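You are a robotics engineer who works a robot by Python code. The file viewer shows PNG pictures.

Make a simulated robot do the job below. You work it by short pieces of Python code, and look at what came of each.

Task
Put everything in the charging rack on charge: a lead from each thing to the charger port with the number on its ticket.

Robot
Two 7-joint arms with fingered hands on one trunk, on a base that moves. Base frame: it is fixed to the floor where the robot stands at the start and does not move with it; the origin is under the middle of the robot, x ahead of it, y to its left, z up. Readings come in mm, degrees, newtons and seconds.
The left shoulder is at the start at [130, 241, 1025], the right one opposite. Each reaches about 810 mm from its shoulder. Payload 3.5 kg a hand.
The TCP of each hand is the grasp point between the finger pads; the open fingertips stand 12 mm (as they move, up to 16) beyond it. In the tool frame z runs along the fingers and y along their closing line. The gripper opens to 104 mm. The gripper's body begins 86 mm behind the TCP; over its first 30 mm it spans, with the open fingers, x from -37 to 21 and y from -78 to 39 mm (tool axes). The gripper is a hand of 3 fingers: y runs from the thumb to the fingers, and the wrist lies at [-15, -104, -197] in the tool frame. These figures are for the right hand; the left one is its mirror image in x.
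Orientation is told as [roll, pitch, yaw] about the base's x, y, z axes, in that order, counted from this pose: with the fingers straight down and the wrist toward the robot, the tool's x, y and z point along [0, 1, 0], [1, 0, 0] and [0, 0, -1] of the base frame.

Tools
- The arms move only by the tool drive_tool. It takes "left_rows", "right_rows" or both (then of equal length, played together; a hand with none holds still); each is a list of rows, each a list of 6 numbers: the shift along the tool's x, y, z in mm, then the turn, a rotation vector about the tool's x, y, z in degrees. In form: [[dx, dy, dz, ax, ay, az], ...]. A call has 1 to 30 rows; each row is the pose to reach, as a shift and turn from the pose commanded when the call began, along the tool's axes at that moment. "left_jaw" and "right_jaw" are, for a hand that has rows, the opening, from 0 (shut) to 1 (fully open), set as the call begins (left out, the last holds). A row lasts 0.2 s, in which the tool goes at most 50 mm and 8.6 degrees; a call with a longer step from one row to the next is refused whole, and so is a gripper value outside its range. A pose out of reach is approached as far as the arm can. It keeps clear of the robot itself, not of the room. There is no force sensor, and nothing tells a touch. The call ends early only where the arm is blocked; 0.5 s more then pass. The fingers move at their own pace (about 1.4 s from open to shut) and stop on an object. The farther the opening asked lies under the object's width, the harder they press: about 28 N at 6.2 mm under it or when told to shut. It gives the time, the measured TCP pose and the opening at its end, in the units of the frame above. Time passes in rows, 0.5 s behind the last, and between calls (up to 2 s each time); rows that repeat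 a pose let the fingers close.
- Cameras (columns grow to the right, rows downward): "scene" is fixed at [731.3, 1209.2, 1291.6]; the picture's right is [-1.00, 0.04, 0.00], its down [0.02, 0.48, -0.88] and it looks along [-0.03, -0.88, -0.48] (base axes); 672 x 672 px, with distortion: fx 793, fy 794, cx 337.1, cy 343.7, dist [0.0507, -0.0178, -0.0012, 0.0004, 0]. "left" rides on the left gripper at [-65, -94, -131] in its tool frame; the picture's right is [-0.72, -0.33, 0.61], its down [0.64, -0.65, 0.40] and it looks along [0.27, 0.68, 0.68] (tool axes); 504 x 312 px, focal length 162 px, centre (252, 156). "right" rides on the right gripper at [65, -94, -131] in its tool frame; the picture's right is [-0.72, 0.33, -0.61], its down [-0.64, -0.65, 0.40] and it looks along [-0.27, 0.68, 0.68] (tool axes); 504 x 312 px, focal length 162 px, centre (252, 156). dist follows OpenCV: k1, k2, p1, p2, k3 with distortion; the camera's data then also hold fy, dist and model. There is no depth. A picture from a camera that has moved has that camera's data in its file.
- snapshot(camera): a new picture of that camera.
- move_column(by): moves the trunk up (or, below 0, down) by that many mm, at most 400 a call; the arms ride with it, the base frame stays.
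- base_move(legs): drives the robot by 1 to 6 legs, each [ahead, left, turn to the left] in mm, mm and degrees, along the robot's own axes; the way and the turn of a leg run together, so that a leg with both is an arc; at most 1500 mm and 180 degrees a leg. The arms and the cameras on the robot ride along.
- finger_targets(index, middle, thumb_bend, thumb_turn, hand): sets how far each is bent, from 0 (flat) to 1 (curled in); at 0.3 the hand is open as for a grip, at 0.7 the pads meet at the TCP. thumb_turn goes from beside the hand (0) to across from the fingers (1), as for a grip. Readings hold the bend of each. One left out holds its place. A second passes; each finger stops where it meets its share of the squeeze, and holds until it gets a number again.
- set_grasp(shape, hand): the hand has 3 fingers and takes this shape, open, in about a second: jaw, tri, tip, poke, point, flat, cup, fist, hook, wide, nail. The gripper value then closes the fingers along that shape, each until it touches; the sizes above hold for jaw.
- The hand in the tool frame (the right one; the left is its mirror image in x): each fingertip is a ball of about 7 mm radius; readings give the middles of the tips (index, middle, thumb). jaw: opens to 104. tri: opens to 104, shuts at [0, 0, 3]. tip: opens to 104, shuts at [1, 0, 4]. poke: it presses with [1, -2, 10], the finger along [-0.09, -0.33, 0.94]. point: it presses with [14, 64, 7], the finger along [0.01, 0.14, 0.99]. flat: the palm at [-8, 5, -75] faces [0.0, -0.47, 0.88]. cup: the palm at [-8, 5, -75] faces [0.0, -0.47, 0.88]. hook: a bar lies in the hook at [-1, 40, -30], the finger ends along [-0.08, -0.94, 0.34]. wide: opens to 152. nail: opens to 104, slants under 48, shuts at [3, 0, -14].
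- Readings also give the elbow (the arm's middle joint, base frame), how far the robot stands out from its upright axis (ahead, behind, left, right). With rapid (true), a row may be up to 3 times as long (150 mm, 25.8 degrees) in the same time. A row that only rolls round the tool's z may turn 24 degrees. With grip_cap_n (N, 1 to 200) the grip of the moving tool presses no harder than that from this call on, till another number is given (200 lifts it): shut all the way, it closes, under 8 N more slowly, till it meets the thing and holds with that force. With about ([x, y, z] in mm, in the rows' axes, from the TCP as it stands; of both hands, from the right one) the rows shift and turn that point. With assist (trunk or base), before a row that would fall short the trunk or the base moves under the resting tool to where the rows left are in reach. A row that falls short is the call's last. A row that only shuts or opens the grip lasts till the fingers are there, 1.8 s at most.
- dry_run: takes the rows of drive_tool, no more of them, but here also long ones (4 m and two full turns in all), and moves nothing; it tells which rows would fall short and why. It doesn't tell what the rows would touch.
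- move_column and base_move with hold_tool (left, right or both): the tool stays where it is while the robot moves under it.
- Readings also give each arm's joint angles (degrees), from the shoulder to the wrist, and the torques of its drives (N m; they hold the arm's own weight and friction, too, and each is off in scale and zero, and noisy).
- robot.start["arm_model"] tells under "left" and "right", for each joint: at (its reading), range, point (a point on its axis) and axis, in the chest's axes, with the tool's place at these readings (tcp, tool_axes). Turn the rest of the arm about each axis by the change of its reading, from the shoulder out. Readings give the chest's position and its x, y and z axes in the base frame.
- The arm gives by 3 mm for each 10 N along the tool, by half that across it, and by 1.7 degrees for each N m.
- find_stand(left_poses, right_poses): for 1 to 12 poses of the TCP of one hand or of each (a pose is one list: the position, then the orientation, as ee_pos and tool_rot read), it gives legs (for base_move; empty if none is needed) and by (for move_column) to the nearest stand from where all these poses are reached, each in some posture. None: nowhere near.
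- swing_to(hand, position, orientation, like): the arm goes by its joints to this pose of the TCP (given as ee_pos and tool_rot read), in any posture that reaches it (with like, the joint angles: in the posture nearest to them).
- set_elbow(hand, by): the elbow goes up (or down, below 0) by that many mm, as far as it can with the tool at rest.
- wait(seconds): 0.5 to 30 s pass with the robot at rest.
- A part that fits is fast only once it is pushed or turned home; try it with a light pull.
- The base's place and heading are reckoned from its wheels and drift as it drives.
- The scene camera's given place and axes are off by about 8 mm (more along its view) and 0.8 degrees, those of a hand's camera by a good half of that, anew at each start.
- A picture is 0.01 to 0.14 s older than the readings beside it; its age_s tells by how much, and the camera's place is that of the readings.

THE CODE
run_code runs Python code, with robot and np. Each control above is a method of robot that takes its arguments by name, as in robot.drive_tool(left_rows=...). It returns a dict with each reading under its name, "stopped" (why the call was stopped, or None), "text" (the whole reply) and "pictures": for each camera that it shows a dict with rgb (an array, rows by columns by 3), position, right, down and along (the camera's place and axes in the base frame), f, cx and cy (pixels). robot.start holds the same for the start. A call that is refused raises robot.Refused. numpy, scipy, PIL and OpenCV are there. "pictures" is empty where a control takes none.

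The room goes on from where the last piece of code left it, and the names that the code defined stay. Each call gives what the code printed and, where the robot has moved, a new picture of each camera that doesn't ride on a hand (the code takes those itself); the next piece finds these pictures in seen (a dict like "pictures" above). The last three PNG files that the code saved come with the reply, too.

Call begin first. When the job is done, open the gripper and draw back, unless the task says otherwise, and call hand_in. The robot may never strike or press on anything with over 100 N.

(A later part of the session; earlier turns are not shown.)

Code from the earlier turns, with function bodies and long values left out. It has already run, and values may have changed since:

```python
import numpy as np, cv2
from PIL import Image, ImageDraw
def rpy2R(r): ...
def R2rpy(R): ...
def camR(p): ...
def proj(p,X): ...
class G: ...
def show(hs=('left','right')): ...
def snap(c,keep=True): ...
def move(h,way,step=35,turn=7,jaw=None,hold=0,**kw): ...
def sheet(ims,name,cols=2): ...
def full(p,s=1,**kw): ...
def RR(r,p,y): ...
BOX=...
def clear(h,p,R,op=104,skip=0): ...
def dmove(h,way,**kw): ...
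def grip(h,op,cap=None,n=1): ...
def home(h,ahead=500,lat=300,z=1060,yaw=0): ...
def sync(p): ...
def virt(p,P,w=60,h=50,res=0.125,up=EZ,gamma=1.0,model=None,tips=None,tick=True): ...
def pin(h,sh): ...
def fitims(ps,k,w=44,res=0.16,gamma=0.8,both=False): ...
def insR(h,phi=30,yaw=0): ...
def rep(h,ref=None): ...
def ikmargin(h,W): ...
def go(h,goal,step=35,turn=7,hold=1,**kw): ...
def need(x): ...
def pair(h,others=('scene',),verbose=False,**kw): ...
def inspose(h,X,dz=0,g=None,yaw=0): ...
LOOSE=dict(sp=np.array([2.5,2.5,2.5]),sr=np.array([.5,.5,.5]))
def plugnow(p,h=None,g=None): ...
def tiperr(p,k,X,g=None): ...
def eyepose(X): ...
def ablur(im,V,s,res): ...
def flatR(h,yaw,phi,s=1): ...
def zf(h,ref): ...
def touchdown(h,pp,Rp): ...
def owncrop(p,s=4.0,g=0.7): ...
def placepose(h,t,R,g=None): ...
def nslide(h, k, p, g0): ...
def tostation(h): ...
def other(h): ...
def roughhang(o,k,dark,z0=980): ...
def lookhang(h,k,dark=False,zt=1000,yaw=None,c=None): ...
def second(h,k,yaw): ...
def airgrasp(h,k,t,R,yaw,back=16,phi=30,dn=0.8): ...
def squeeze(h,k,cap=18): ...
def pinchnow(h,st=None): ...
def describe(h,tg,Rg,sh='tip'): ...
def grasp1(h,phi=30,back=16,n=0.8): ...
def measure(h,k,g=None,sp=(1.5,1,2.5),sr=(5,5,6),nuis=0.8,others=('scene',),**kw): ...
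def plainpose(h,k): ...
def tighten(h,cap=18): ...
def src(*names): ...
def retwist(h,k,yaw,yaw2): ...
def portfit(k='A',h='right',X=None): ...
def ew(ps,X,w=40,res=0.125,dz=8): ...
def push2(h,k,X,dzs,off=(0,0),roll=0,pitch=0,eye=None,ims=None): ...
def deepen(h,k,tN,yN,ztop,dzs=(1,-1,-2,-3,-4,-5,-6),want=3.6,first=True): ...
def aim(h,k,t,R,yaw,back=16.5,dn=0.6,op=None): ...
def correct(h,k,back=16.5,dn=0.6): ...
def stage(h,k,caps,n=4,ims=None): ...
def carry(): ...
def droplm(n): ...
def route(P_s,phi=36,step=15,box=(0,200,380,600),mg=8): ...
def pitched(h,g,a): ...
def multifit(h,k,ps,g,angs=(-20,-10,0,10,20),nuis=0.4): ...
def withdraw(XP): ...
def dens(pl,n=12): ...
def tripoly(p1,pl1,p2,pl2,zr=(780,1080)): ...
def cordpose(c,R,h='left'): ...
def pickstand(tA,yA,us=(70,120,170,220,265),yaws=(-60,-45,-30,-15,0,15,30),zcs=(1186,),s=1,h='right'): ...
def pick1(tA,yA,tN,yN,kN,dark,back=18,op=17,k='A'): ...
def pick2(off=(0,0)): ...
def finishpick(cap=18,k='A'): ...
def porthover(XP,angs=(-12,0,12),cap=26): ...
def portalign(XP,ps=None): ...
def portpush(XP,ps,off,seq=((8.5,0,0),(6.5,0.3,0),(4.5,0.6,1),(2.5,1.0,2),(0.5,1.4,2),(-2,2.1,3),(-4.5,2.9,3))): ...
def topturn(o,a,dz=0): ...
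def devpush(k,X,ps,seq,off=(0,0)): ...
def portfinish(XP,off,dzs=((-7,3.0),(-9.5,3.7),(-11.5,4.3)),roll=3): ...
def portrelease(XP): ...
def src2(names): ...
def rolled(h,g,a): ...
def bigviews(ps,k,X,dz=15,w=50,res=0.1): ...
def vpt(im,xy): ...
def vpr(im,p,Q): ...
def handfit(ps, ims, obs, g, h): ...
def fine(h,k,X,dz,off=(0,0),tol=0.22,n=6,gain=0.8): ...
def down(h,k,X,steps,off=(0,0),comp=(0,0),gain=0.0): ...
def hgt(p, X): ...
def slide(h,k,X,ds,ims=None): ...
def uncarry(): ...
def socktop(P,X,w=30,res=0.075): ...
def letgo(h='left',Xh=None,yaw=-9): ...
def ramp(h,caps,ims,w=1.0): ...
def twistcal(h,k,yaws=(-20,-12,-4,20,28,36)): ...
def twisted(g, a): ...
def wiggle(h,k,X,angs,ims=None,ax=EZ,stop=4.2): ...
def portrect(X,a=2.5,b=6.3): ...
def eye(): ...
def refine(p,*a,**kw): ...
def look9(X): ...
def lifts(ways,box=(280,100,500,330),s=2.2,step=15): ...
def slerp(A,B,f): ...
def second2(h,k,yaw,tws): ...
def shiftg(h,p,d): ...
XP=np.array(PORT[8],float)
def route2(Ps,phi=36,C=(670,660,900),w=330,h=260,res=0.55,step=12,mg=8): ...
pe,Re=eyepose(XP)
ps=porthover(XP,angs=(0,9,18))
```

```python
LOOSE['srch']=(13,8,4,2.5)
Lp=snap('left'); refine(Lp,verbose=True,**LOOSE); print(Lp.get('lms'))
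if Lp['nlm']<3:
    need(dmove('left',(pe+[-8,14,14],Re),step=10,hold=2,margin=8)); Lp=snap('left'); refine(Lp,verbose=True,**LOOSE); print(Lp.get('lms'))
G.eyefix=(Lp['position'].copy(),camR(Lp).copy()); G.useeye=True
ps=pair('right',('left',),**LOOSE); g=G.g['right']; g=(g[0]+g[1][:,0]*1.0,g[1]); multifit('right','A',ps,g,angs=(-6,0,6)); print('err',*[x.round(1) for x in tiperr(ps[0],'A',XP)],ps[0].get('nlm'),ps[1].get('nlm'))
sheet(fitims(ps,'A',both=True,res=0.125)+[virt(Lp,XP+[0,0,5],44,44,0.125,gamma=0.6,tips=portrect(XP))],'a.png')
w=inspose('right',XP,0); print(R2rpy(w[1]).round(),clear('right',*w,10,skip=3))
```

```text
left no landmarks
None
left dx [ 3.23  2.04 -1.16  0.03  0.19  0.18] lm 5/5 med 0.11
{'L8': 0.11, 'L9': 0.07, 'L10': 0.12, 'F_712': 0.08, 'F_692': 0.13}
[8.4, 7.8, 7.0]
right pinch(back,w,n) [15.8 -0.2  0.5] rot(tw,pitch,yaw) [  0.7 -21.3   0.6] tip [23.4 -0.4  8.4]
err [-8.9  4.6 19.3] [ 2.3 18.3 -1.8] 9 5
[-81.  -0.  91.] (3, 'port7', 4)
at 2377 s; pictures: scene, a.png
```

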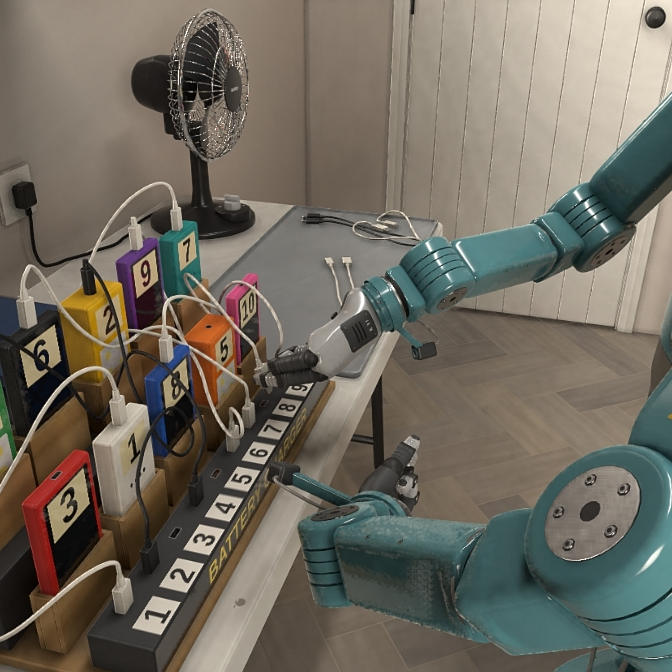

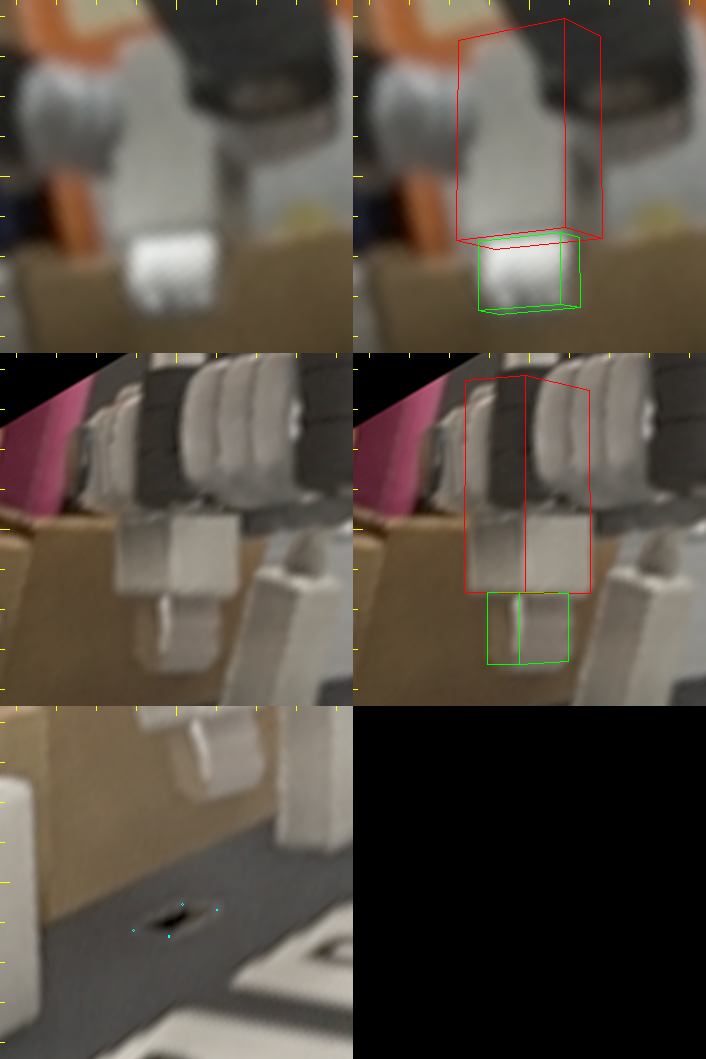

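```python
src2(['handsph','clear'])
def clears(h,w,op=10,skip=3):
    old=dict(BOX); out={}
    for k_ in old:
        BOX.clear(); BOX[k_]=old[k_]; c=clear(h,*w,op,skip=skip)
        if c[0]<30: out[k_]=(c[0],c[2])
    BOX.clear(); BOX.update(old); return out
print(clears('right',inspose('right',XP,-3)), ikmargin('right',[inspose('right',XP,22),inspose('right',XP,-3)]))
```

```text
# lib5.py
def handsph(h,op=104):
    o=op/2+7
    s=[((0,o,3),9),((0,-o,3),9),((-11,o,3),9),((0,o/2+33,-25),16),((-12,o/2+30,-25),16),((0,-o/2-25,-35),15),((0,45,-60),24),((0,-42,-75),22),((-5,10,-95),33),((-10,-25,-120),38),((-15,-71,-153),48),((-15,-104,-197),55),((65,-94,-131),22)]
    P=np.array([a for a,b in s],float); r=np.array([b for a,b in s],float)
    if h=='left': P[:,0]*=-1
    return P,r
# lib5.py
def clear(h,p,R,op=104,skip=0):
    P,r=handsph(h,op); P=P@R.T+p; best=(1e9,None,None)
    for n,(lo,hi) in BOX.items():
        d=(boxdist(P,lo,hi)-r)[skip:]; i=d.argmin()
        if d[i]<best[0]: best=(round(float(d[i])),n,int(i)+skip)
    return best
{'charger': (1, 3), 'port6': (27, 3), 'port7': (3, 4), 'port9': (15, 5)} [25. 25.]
at 2377 s; pictures: none, as the robot has not moved
```

```python
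sync(ps[0]); need(move('right',inspose('right',XP,24),step=6,turn=4,hold=2))
ps=pair('right',('left',),**LOOSE); multifit('right','A',ps,G.g['right'],angs=(-4,0,4)); i1=fitims(ps,'A',both=True,res=0.125); print('err',*[x.round(1) for x in tiperr(ps[0],'A',XP)],ps[0].get('nlm'),ps[1].get('nlm'))
sheet(i1,'a.png')
```

```text
[4.6, 4.6, 4.6]
right pinch(back,w,n) [16.  -0.6  0.5] rot(tw,pitch,yaw) [  1.1 -21.8   0.8] tip [23.7 -0.9  8.1]
err [-0.3 -1.1 15.7] [-0.2  0.7 -0.7] 9 4
at 2378 s; pictures: scene, a.png
```

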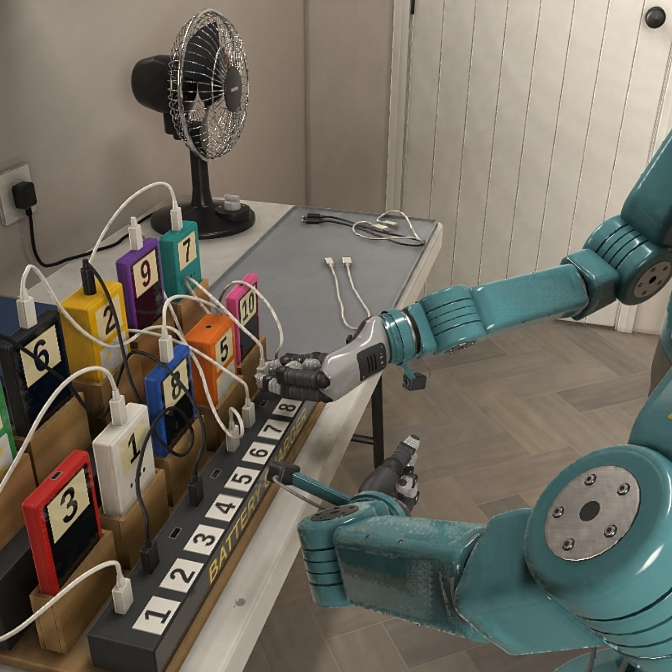

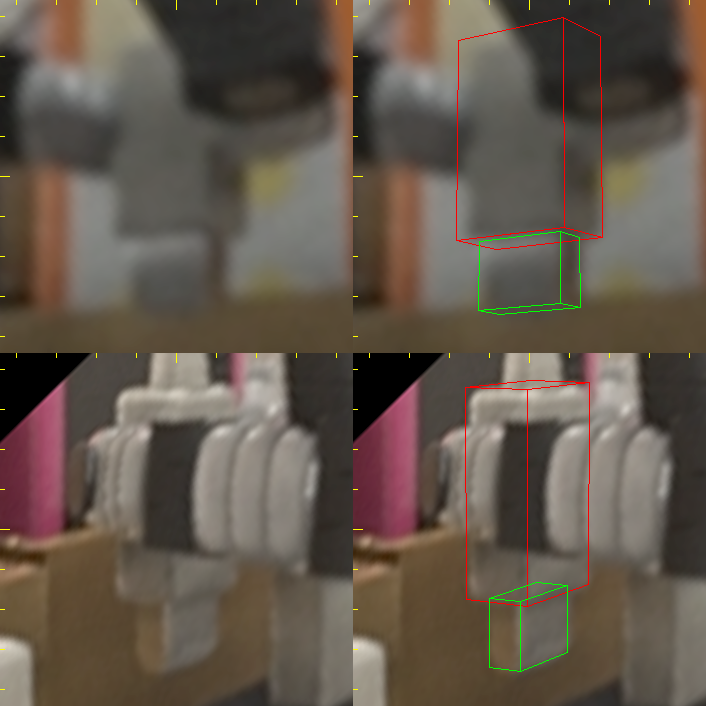

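```python
p=fine('right','A',XP,16,off=(0,0.2),gain=0.8,tol=0.4,n=2)
p=fine('right','A',XP,10.8,off=(0,0.2),gain=0.7,tol=0.27,n=5)
ps=pair('right',('left',),**LOOSE); print('err',*[x.round(1) for x in tiperr(ps[0],'A',XP)],ps[0].get('nlm'),ps[1].get('nlm')); t_,R_=plugnow(ps[0])
sheet([virt(ps[1],XP+[0,0,5],32,32,0.08,gamma=0.5,tips=portrect(XP)),virt(ps[1],XP+[0,0,5],32,32,0.08,gamma=0.5,model=('A',t_,R_)),virt(Lp,XP+[0,0,5],32,32,0.08,gamma=0.5,tips=portrect(XP)),virt(ps[0],XP+[0,0,12],32,32,0.08,gamma=0.5,model=('A',t_,R_))],'a.png')
```

```text
[-0.34 -1.3   8.43] [ 0.31 -0.73  1.5 ] [0.06 0.4  0.68] 
[0.07 0.41 5.88] [-0.02 -0.19  2.05] [ 0.06 -0.27  0.94] [-0.01 -0.32 -0.19] [-0.05 -0.24 -0.14] 
err [-0.1 -0.   2. ] [-0.1  0.7 -0.7] 7 0
at 2383 s; pictures: scene, a.png
```

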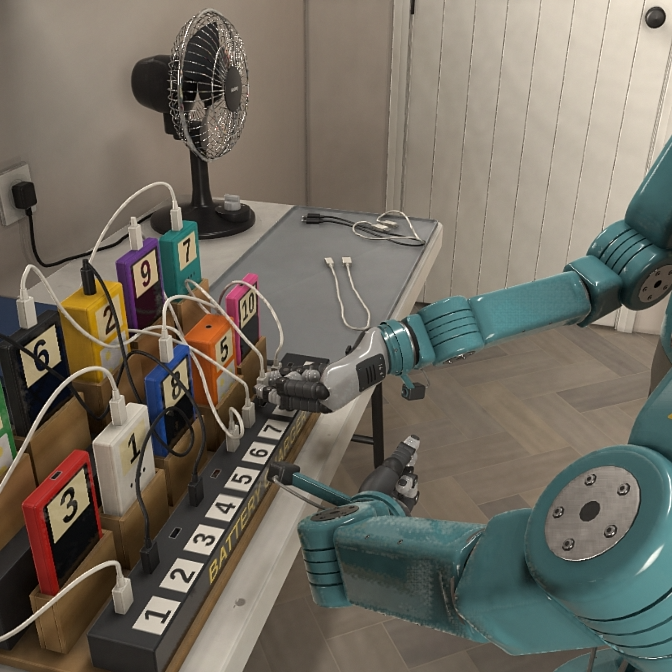

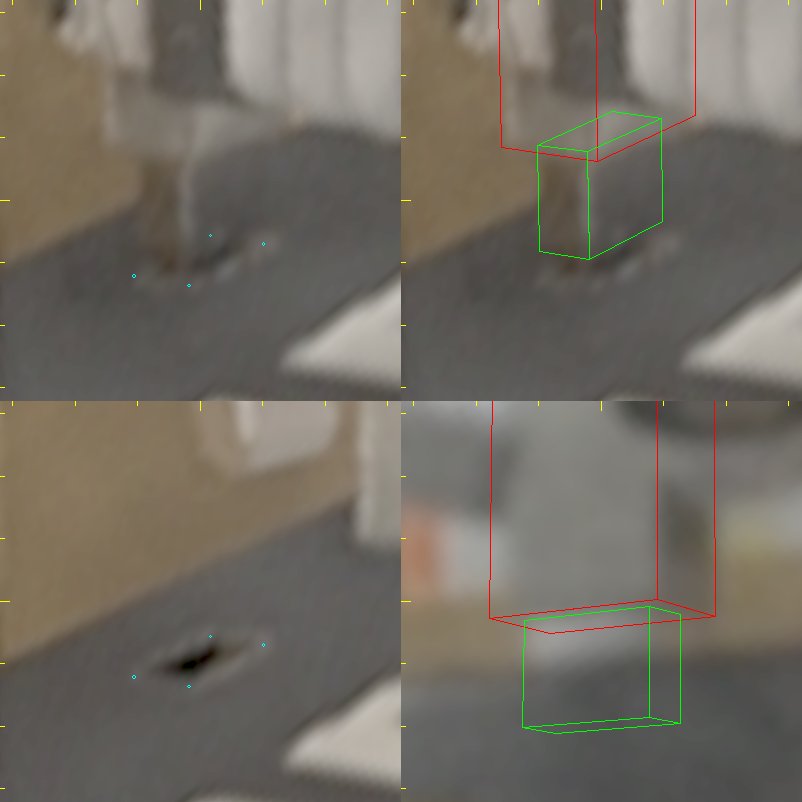

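```python
off=(-0.2,0.4)
portpush(XP,ps,off,seq=((8.5,0,0),(6.5,0.3,0),(4.5,0.6,1),(2.5,1.0,2),(0.5,1.4,2))); sheet(G.ims,'a.png')
```

```text
cmd 8.5 pinch [-0.8  2.3 24.6] F [1.4 0.2 1.2] lm 5 [0.9, 12.6, 3.9] [1.3, -12.9, 3.2]
cmd 6.5 pinch [-1.   1.4 23.1] F [4.  2.9 0.5] lm 6 [1.2, 10.9, 4.4] [-0.1, -12.7, 2.4]
cmd 4.5 pinch [-1.   1.9 21.7] F [3.4 2.4 1.8] lm 6 [1.1, 11.8, 3.5] [0.6, -11.5, 3.1]
cmd 2.5 pinch [-1.7  0.9 20.4] F [1.5 1.1 5.2] lm 4 [1.1, 11.8, 3.5] [-1.5, -12.7, 3.1]
cmd 0.5 pinch [-0.2  1.2 19.5] F [ 0.1 -0.1  8. ] lm 4 [1.1, 11.8, 3.5] [-1.5, -12.7, 3.1]
at 2387 s; pictures: scene, a.png
```

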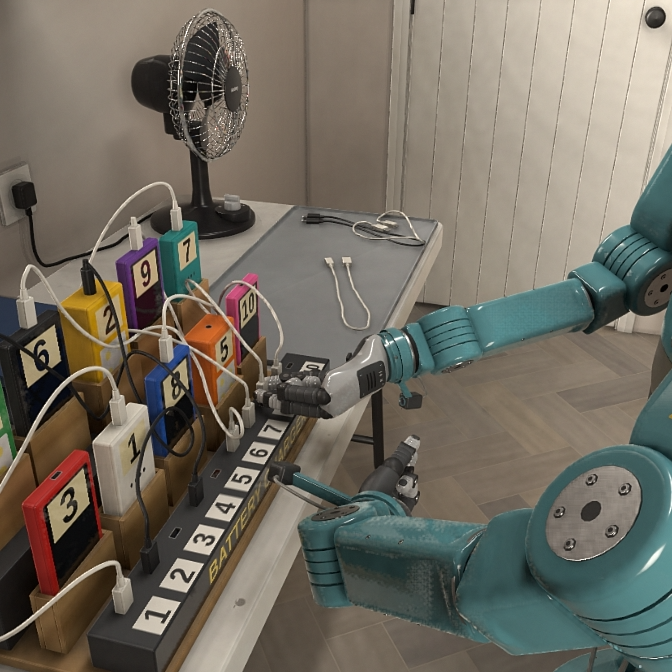

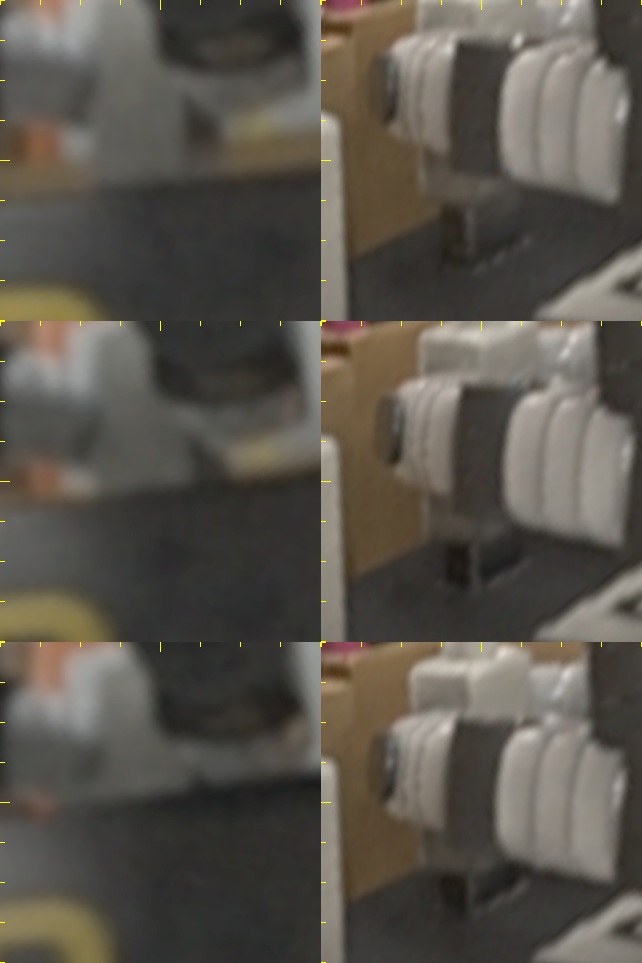

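```python
ims=[]
for dz,dv,pt,du in ((1.5,1.3,6,-0.6),(1.5,1.3,11,-0.8),(-2,2.2,11,-0.8),(-4.5,3.0,11,-0.8)):
    push2('right','A',XP,[dz],off=(off[0]+du,off[1]-dv),roll=3,pitch=pt); E=snap('left'); refine(E,**LOOSE); ims.append(virt(E,XP+[0,0,12],48,40,0.11,gamma=0.55))
sheet(ims,'a.png')
```

```text
cmd 1.5 pinch [-0.7  0.4 19.9] F [2.9 3.5 4.5] lm 8 [1.1, 11.8, 3.5] [0.5, -12.1, 3.1]
cmd 1.5 pinch [-0.6  0.7 19.8] F [2.5 2.9 3.8] lm 7 [1.1, 11.8, 3.5] [0.5, -11.8, 3.3]
cmd -2.0 pinch [-0.6  1.  19.3] F [-1.2 -0.2  8.5] lm 8 [1.1, 11.8, 3.5] [0.1, -11.6, 3.1]
cmd -4.5 pinch [-0.1  0.9 16.1] F [-1.1  1.3  8.1] lm 7 [1.1, 11.8, 3.5] [0.1, -11.6, 3.1]
at 2391 s; pictures: scene, a.png
```

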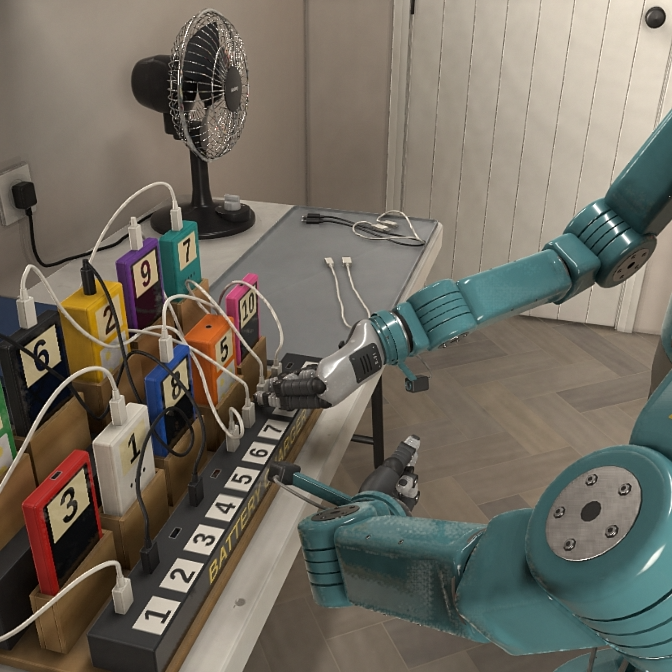

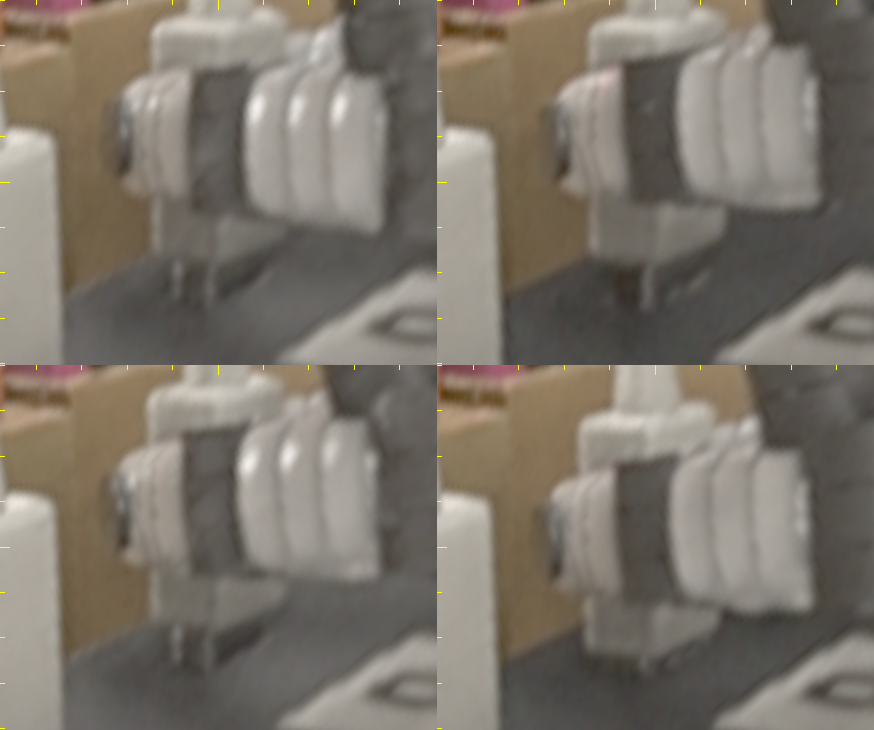

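```python
ims=[]
for dz,dv in ((-7,3.6),(-9.5,4.3),(-12,5.0),(-4,2.6),(0,1.2)):
    push2('right','A',XP,[dz],off=(off[0]-1.0,off[1]-dv),roll=3,pitch=11); ims.append(look9(XP))
sheet(ims,'a.png')
```

```text
cmd -7.0 pinch [-0.9  0.7 14.7] F [-0.4  3.   9.4] lm 8 [1.1, 11.8, 3.5] [0.1, -11.6, 3.1]
cmd -9.5 pinch [-1.   0.3 13.9] F [-1.3  2.5 12.4] lm 7 [1.1, 11.8, 3.5] [0.2, -12.4, 2.7]
cmd -12.0 pinch [-1.4  0.9 13.1] F [ 3.4  5.5 14.1] lm 7 [1.1, 11.8, 3.5] [-1.6, -10.8, 1.7]
cmd -4.0 pinch [-1.   0.5 14.9] F [-1.4  0.2  6.5] lm 7 [1.1, 11.8, 3.5] [1.5, -12.1, 1.5]
cmd 0.0 pinch [-0.9  0.6 15.8] F [1.8 0.8 1. ] lm 8 [1.1, 11.8, 3.5] [1.8, -12.1, 2.9]
at 2395 s; pictures: scene, a.png
```

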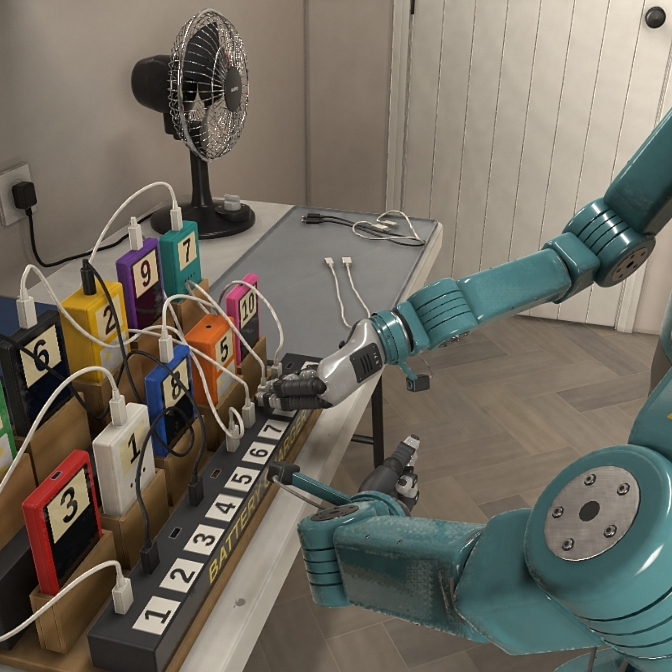

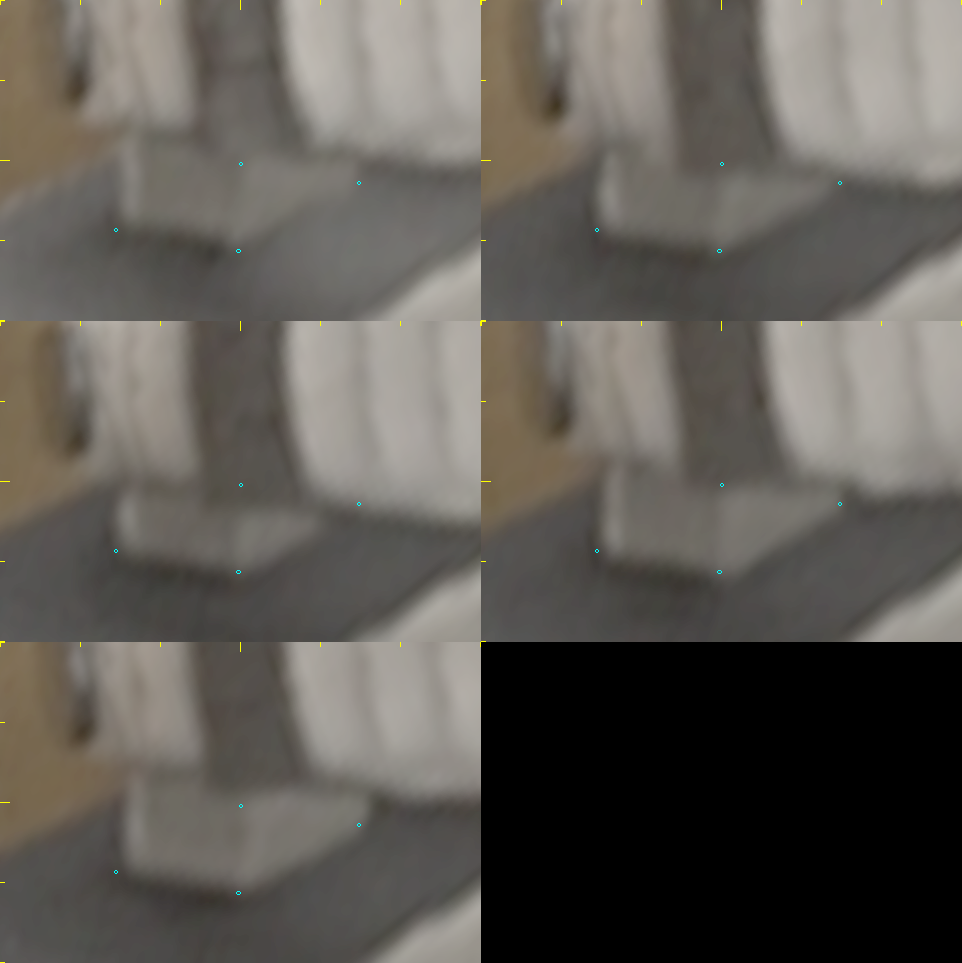

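```python
ims=[]
for dz,dv in ((3.5,0),(-9.5,4.3),(-2,1.8)):
    push2('right','A',XP,[dz],off=(off[0]-1.0,off[1]-dv),roll=3,pitch=11); ims.append(look9(XP))
portrelease(XP); ims.append(look9(XP)); sheet(ims,'a.png')
```

```text
cmd 3.5 pinch [-1.   0.4 16.8] F [ 0.8 -0.3 -1.1] lm 8 [1.1, 11.8, 3.5] [2.3, -11.9, 3.5]
cmd -9.5 pinch [-1.1  0.1 14.1] F [-0.8  1.3 13.2] lm 7 [1.1, 11.8, 3.5] [2.0, -12.1, 2.3]
cmd -2.0 pinch [-0.9  0.2 15.5] F [-0.3  0.   4. ] lm 7 [1.1, 11.8, 3.5] [2.0, -12.5, 2.3]
at 2404 s; pictures: scene, a.png
```

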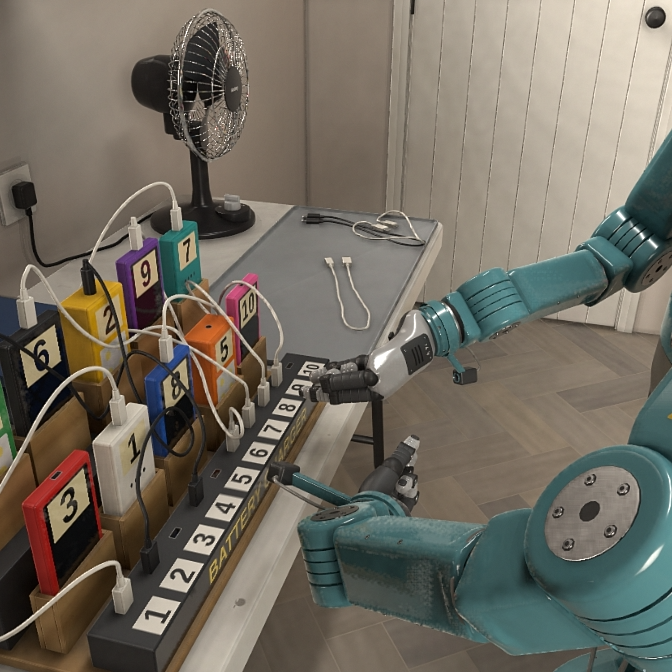

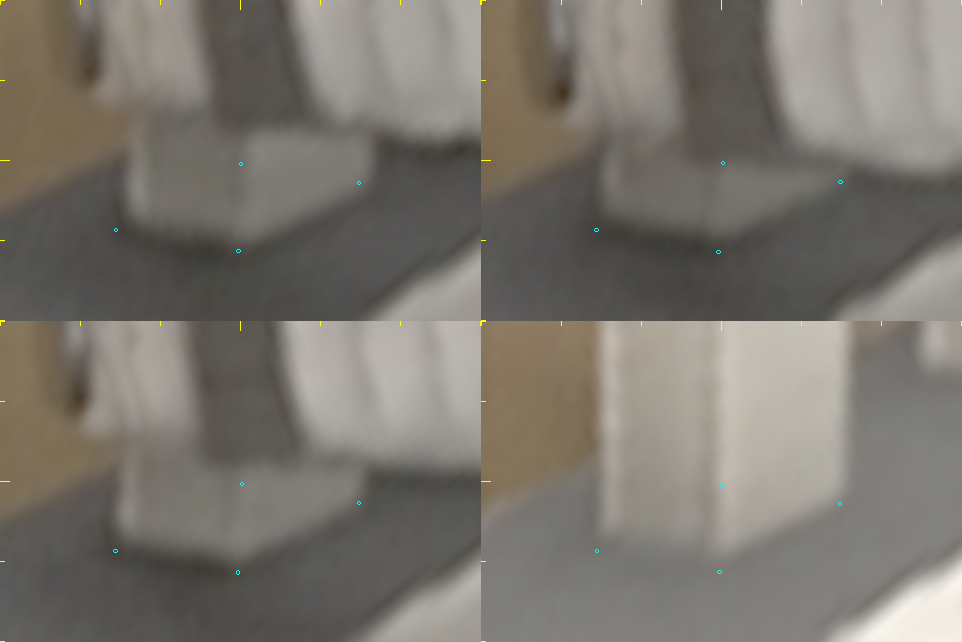

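```python
G.useeye=False; withdraw(XP); BOX['port8']=((612,636,780),(630,660,850)); G.done.append(8); print(G.done)
need(go('left',((560,740,1030),rpy2R([0,0,0])),margin=25,hold=2))
need(go('right',((600,470,1020),rpy2R([0,0,0])),margin=25,hold=2))
Lp=snap('left'); refine(Lp,**LOOSE); Rp_=snap('right'); refine(Rp_,**LOOSE); print(Lp['position'].round(),Lp['nlm'],Rp_['position'].round(),Rp_['nlm'])
C_=(675,625,890); sheet([virt(Lp,C_,260,220,0.4),virt(Rp_,C_,260,220,0.4)],'a.png'); full(Lp,2).save('b.png')
```

```text
[1, 6, 4, 2, 7, 9, 8]
[ 459.  679. 1163.] 11 [ 506.  535. 1151.] 4
at 2423 s; pictures: scene, a.png, b.png
```

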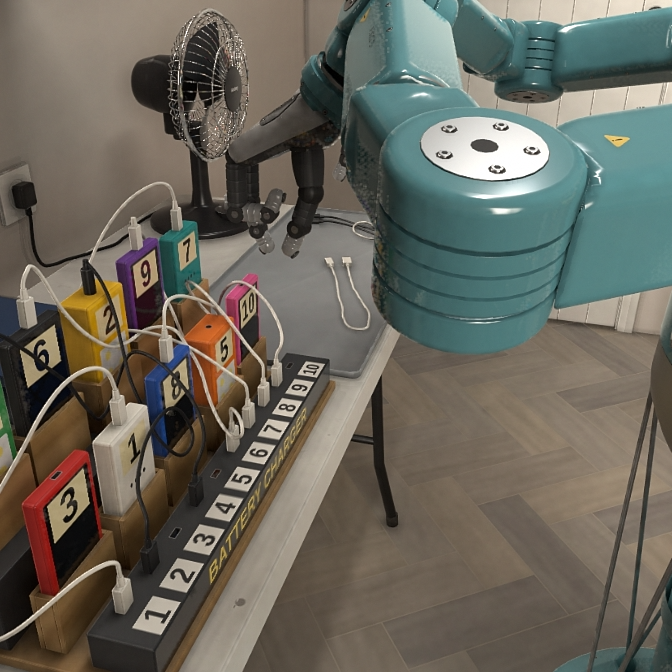

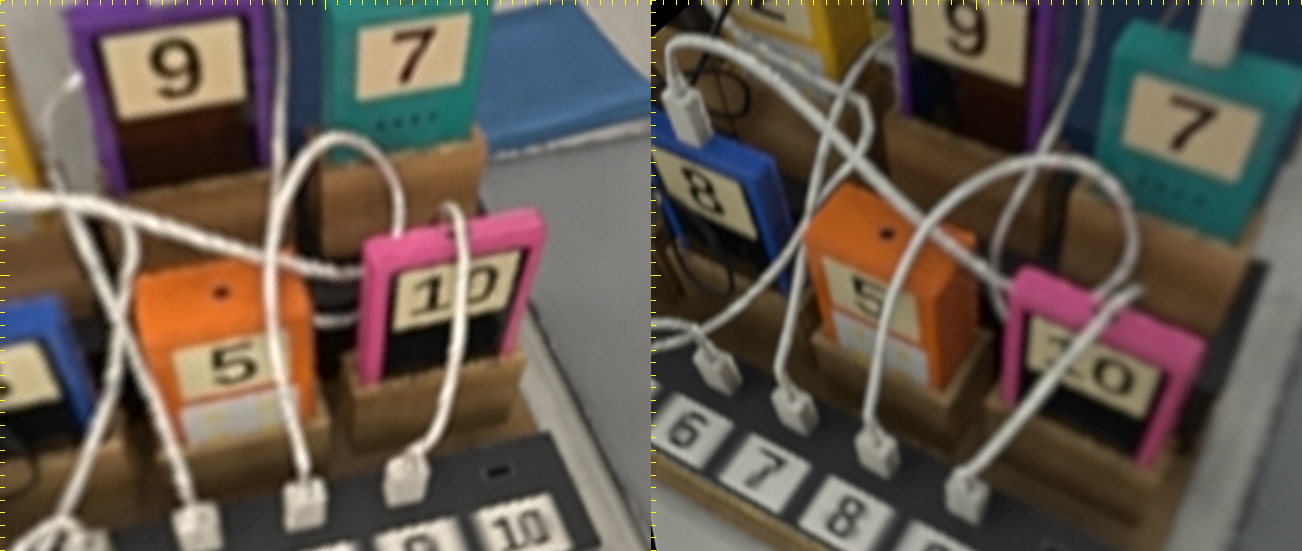

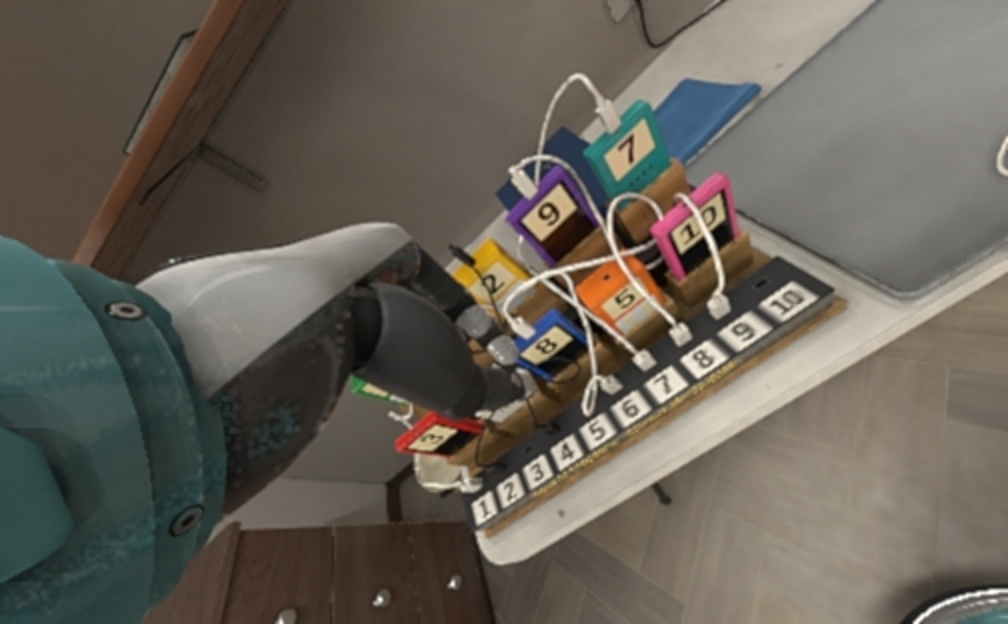

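```python
VL,VR=virt(Lp,C_,260,220,0.4),virt(Rp_,C_,260,220,0.4)
def tv(p1,V1,pl1,p2,V2,pl2,x2=0):
    a=[proj(p1,vpt(V1,q)).ravel() for q in pl1]; b=[proj(p2,vpt(V2,(q[0]-x2,q[1]))).ravel() for q in pl2]
    return tripoly(p1,a,p2,np.array(b))
print(tv(Lp,VL,[(412,462),(440,430),(455,370),(460,300),(463,250),(458,215),(448,205)],Rp_,VR,[(968,478),(1010,430),(1060,370),(1100,325),(1125,298),(1138,288)],651).round(1))
print(tv(Lp,VL,[(300,470),(280,400),(272,320),(270,260),(282,190),(305,150),(335,135),(375,150),(398,200),(398,230)],Rp_,VR,[(872,425),(880,350),(900,280),(930,220),(980,178),(1040,158),(1100,175),(1132,225),(1125,270),(1098,297)],651).round(1))
print(tv(Lp,VL,[(100,207),(160,228),(220,248),(280,265),(340,272)],Rp_,VR,[(740,60),(800,110),(860,165),(920,220),(980,270),(1005,290)],651).round(1))
w=cordpose(np.array([670,575,912.]),RR(0,0,-32)); print(w[0].round(),R2rpy(w[1]).round())
```

```text
[[621.  600.1 820.    1.5]
 [614.6 593.5 856.    0.1]
 [627.3 585.3 877.    0.3]
 [647.8 578.  893.    0.6]
 [665.4 571.5 901.    0.3]
 [683.6 567.1 901.    0.2]
 [697.9 565.4 892.    0.1]]
[[623.6 648.5 831.    0.1]
 [640.9 652.  860.    0.4]
 [658.3 650.2 890.    0.3]
 [673.8 646.9 907.    0. ]
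 [699.4 636.2 917.    0.3]
 [738.5 618.  899.    0. ]
 [704.6 613.6 936.    0.5]
 [730.  588.7 900.    0.1]
 [725.9 577.5 870.    0.3]
 [714.9 580.3 862.    0.2]]
[[675.2 702.6 949.    0.3]
 [676.9 684.7 932.    0.2]
 [680.9 664.5 911.    0.3]
 [682.8 641.6 892.    0.3]
 [677.4 618.1 887.    0.1]]
[671. 575. 916.] [  0.   0. -32.]
at 2423 s; pictures: none, as the robot has not moved
```

```python
S=snap('scene'); VS=virt(S,(680,665,910),160,140,0.25); VL2=virt(Lp,(680,665,910),160,140,0.25); sheet([VS,VL2],'a.png')
```

```text
at 2423 s; pictures: a.png
```

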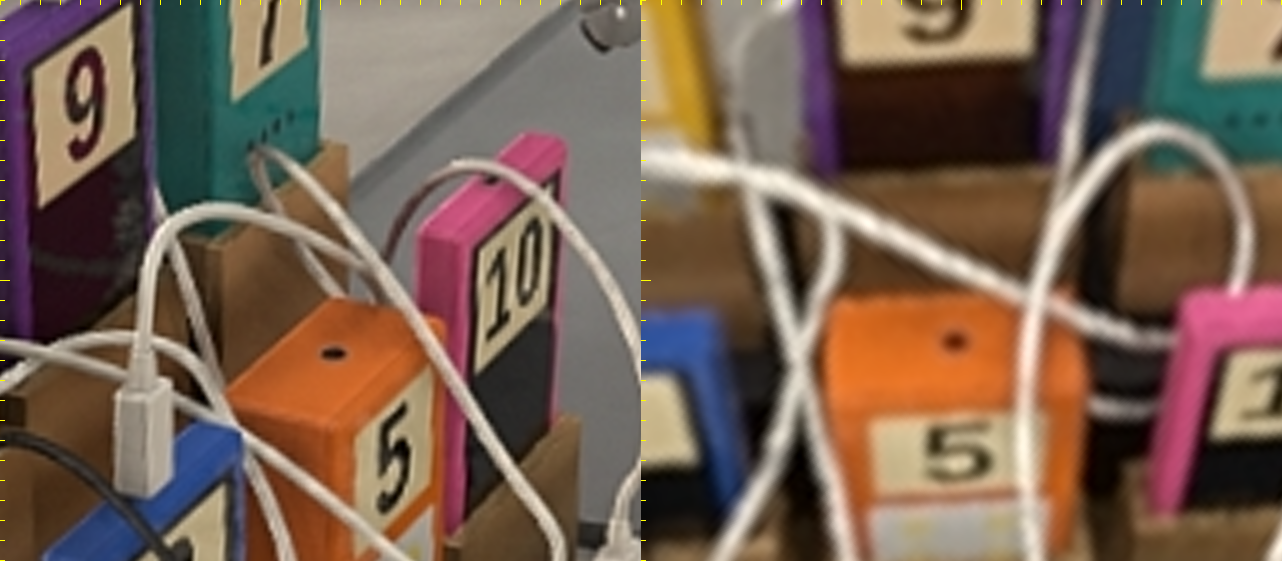

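```python
print(tv(S,VS,[(145,300),(165,235),(215,208),(270,222),(320,245),(360,270),(380,295)],Lp,VL2,[(560,190),(600,160),(645,160),(720,172),(790,190),(870,225),(950,265),(1030,302),(1100,330),(1170,338)],641).round(1))
print(tv(S,VS,[(555,540),(490,430),(430,340),(380,270),(330,205),(290,165),(258,150)],Lp,VL2,[(1030,560),(1027,450),(1030,350),(1040,270),(1065,210),(1110,155),(1160,130),(1210,155),(1245,230)],641).round(1))
print(tv(S,VS,[(638,350),(600,280),(560,220),(520,180),(480,163),(450,167),(415,200),(392,250)],Lp,VL,[(412,462),(440,430),(455,370),(460,300),(463,250),(458,215),(448,205),(440,215)],0).round(1))
```

```text
[[707.5 705.1 916.    0.3]
 [684.6 735.5 951.    0.2]
 [678.2 723.  954.    0. ]
 [679.1 693.6 938.    0.2]
 [675.8 673.3 924.    0.4]
 [675.3 651.7 908.    0.2]
 [678.6 632.9 892.    0.3]]
[[620.3 650.6 843.    8.1]
 [639.2 650.1 870.    0.4]
 [656.1 650.6 892.    0.6]
 [671.6 647.5 907.    0.2]
 [689.9 639.3 918.    0.3]
 [725.7 591.3 903.    0.2]
 [727.7 606.4 913.    0.1]]
[[623.7 588.  868.    0.4]
 [637.7 581.8 883.    0.6]
 [651.6 577.4 896.    0.4]
 [665.6 572.5 903.    0.4]
 [679.  569.1 904.    0.3]
 [687.9 569.  901.    0.2]
 [700.1 565.1 887.    0.2]
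 [713.5 551.4 863.    0.3]]
at 2423 s; pictures: none, as the robot has not moved
```

```python
need(go('right',home('right',z=1120,ahead=470,lat=330)))
def pinpose(c,R,h='left'): return np.array(c,float)-R@pin(h,'tip'),R
Rc=insR('left',48,0); c9=np.array([647,579,891.]); n_=-Rc[:,2]
w1=pinpose(c9+n_*60,Rc); w2=pinpose(c9,Rc); w3=pinpose(c9+[3,45,3],Rc)
print(ikmargin('left',[w1,w2,w3]).round(),clears('left',w2,16,0),clears('left',w3,0,0))
grip('left',16,cap=200,n=3)
need(go('left',w1,hold=2,margin=15)); P=snap('left'); refine(P,**LOOSE); sync(P); print(P['nlm'])
need(move('left',pinpose(c9+n_*25,Rc),step=12,hold=2)); P=snap('left'); refine(P,**LOOSE); sync(P); S=snap('scene')
sheet([virt(P,c9,120,120,0.25,tips=[(c9,1)]),virt(S,c9,120,120,0.25,tips=[(c9,1)])],'a.png')
```

```text
[25. 25. 25.] {'front': (-7, 2)} {'front': (-9, 2)}
8
at 2433 s; pictures: scene, a.png
```

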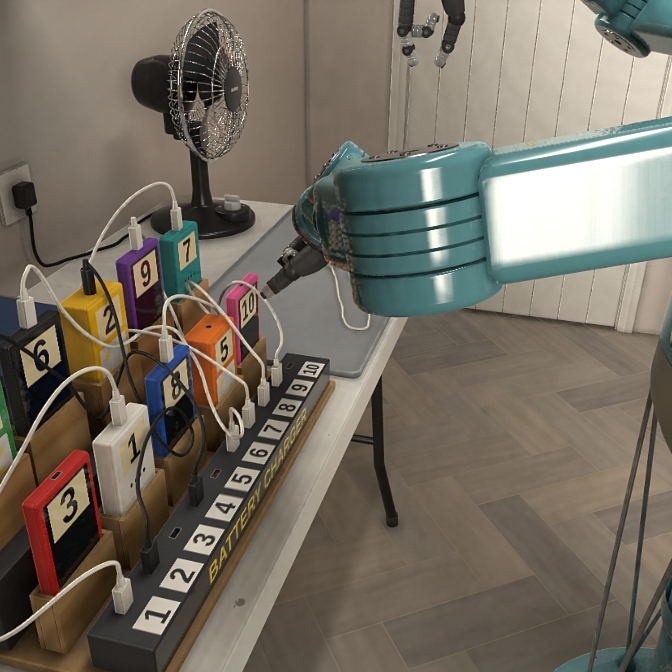

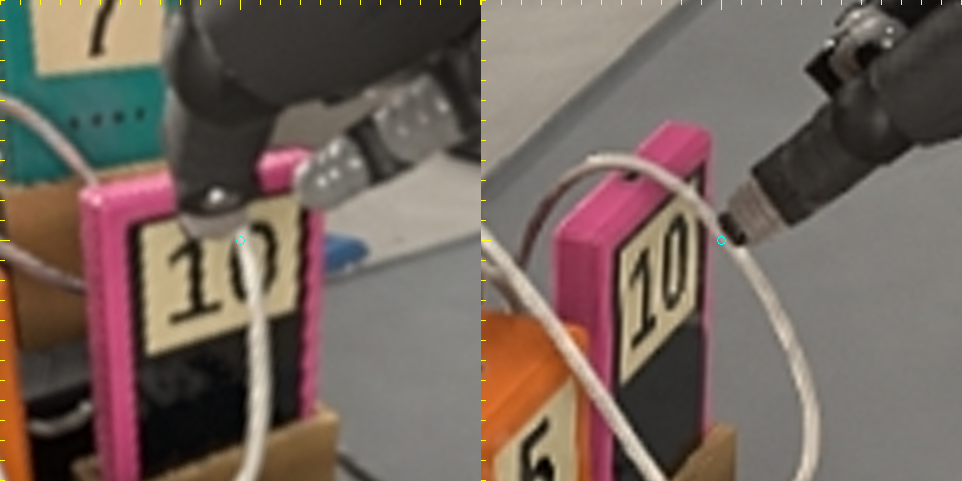

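```python
c9=np.array([646,578.5,891.5])
need(move('left',pinpose(c9,Rc),step=8,hold=1)); grip('left',0,cap=4,n=6); rep('left'); ims=[]
for d in ([-2,20,4],[-4,42,6]):
    need(move('left',pinpose(c9+d,Rc),step=6,hold=2)); P=snap('left'); refine(P,**LOOSE); ims+=[virt(P,(665,595,890),130,120,0.28),virt(snap('scene'),(665,595,890),130,120,0.28)]
sheet(ims,'a.png')
```

```text
left  op 0.0 [-2.6, 6.2, 5.0] [-0.5, -7.7, 3.6]
at 2439 s; pictures: scene, a.png
```

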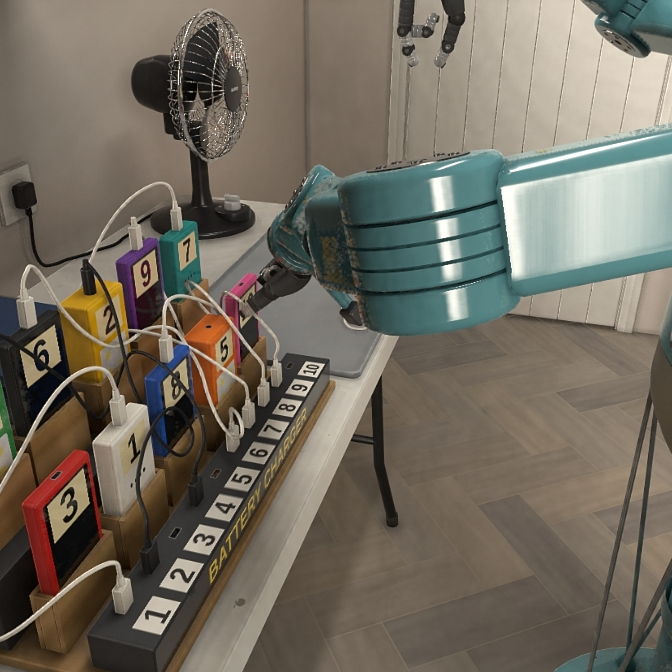

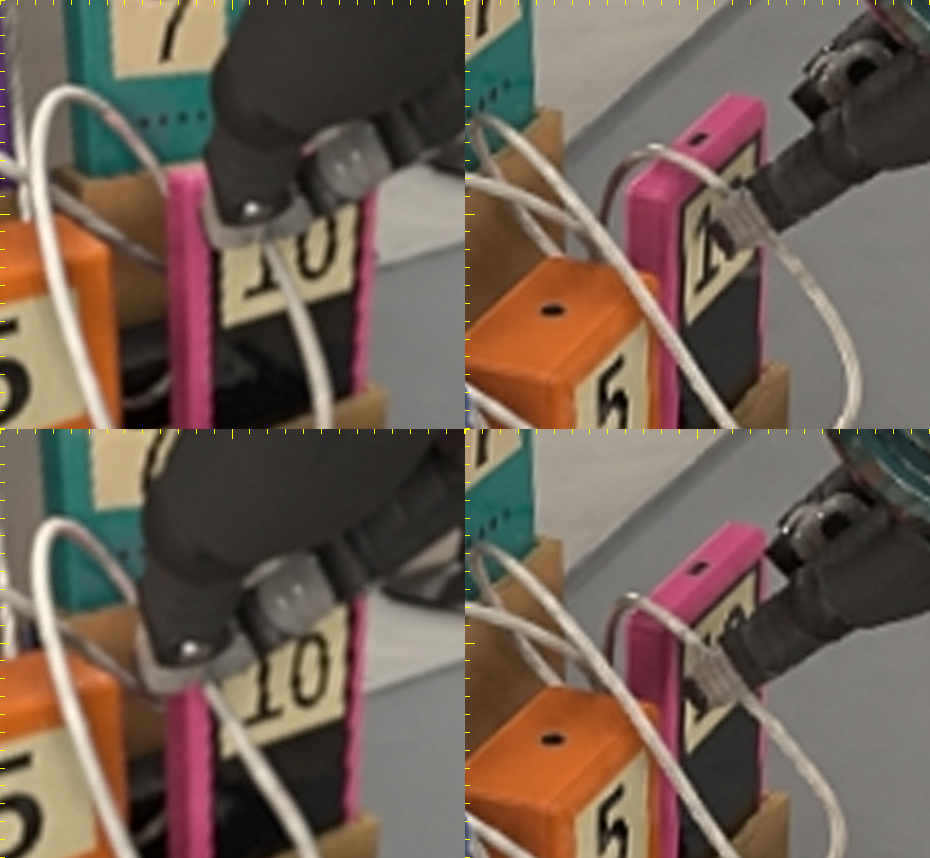

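```python
ims=[]
need(move('left',[pinpose(c9+[-6,49,4],Rc),pinpose(c9+[-8,48,-14],Rc)],step=5,hold=2))
grip('left',14,cap=200,n=4); need(move('left',pinpose(c9+[-8,48,-14]+n_*60,Rc),step=12,hold=2))
P=snap('left'); refine(P,**LOOSE); sync(P); ims+=[virt(P,(665,625,890),170,130,0.3),virt(snap('scene'),(665,625,890),170,130,0.3)]
sheet(ims,'a.png')
```

```text
at 2444 s; pictures: scene, a.png
```

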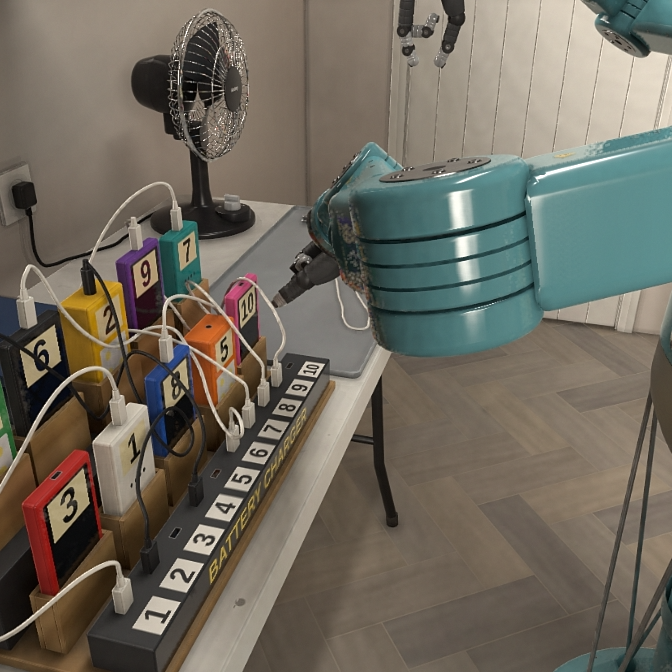

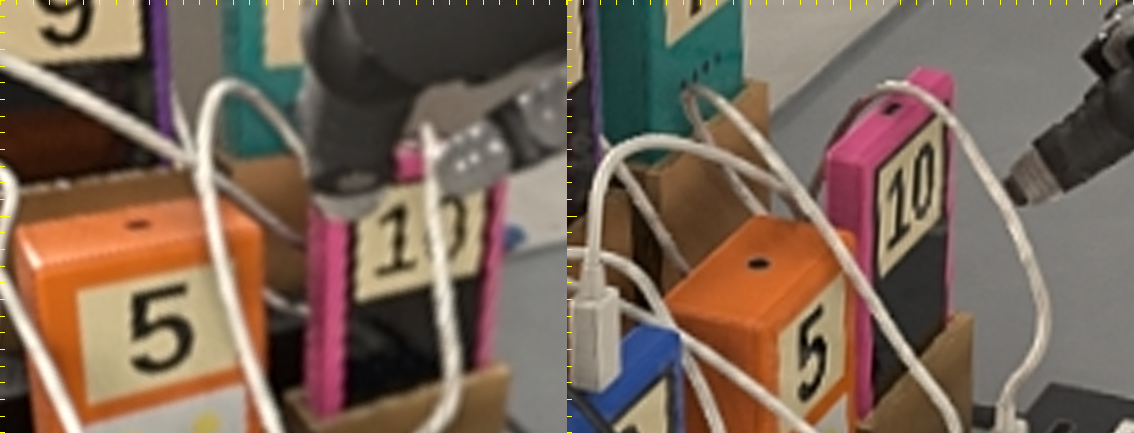

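```python
need(go('left',pinpose((640,600,990),insR('left',65,0)),hold=2,margin=15))
P=snap('left'); refine(P,**LOOSE); sync(P); S=snap('scene'); C_=(685,580,895); print(P['position'].round(),P['nlm'])
VL=virt(P,C_,130,120,0.22); VS=virt(S,C_,130,120,0.22); sheet([VS,VL],'a.png'); print(VS.size)
```

```text
[ 526.  702. 1088.] 7
(591, 545)
at 2447 s; pictures: scene, a.png
```

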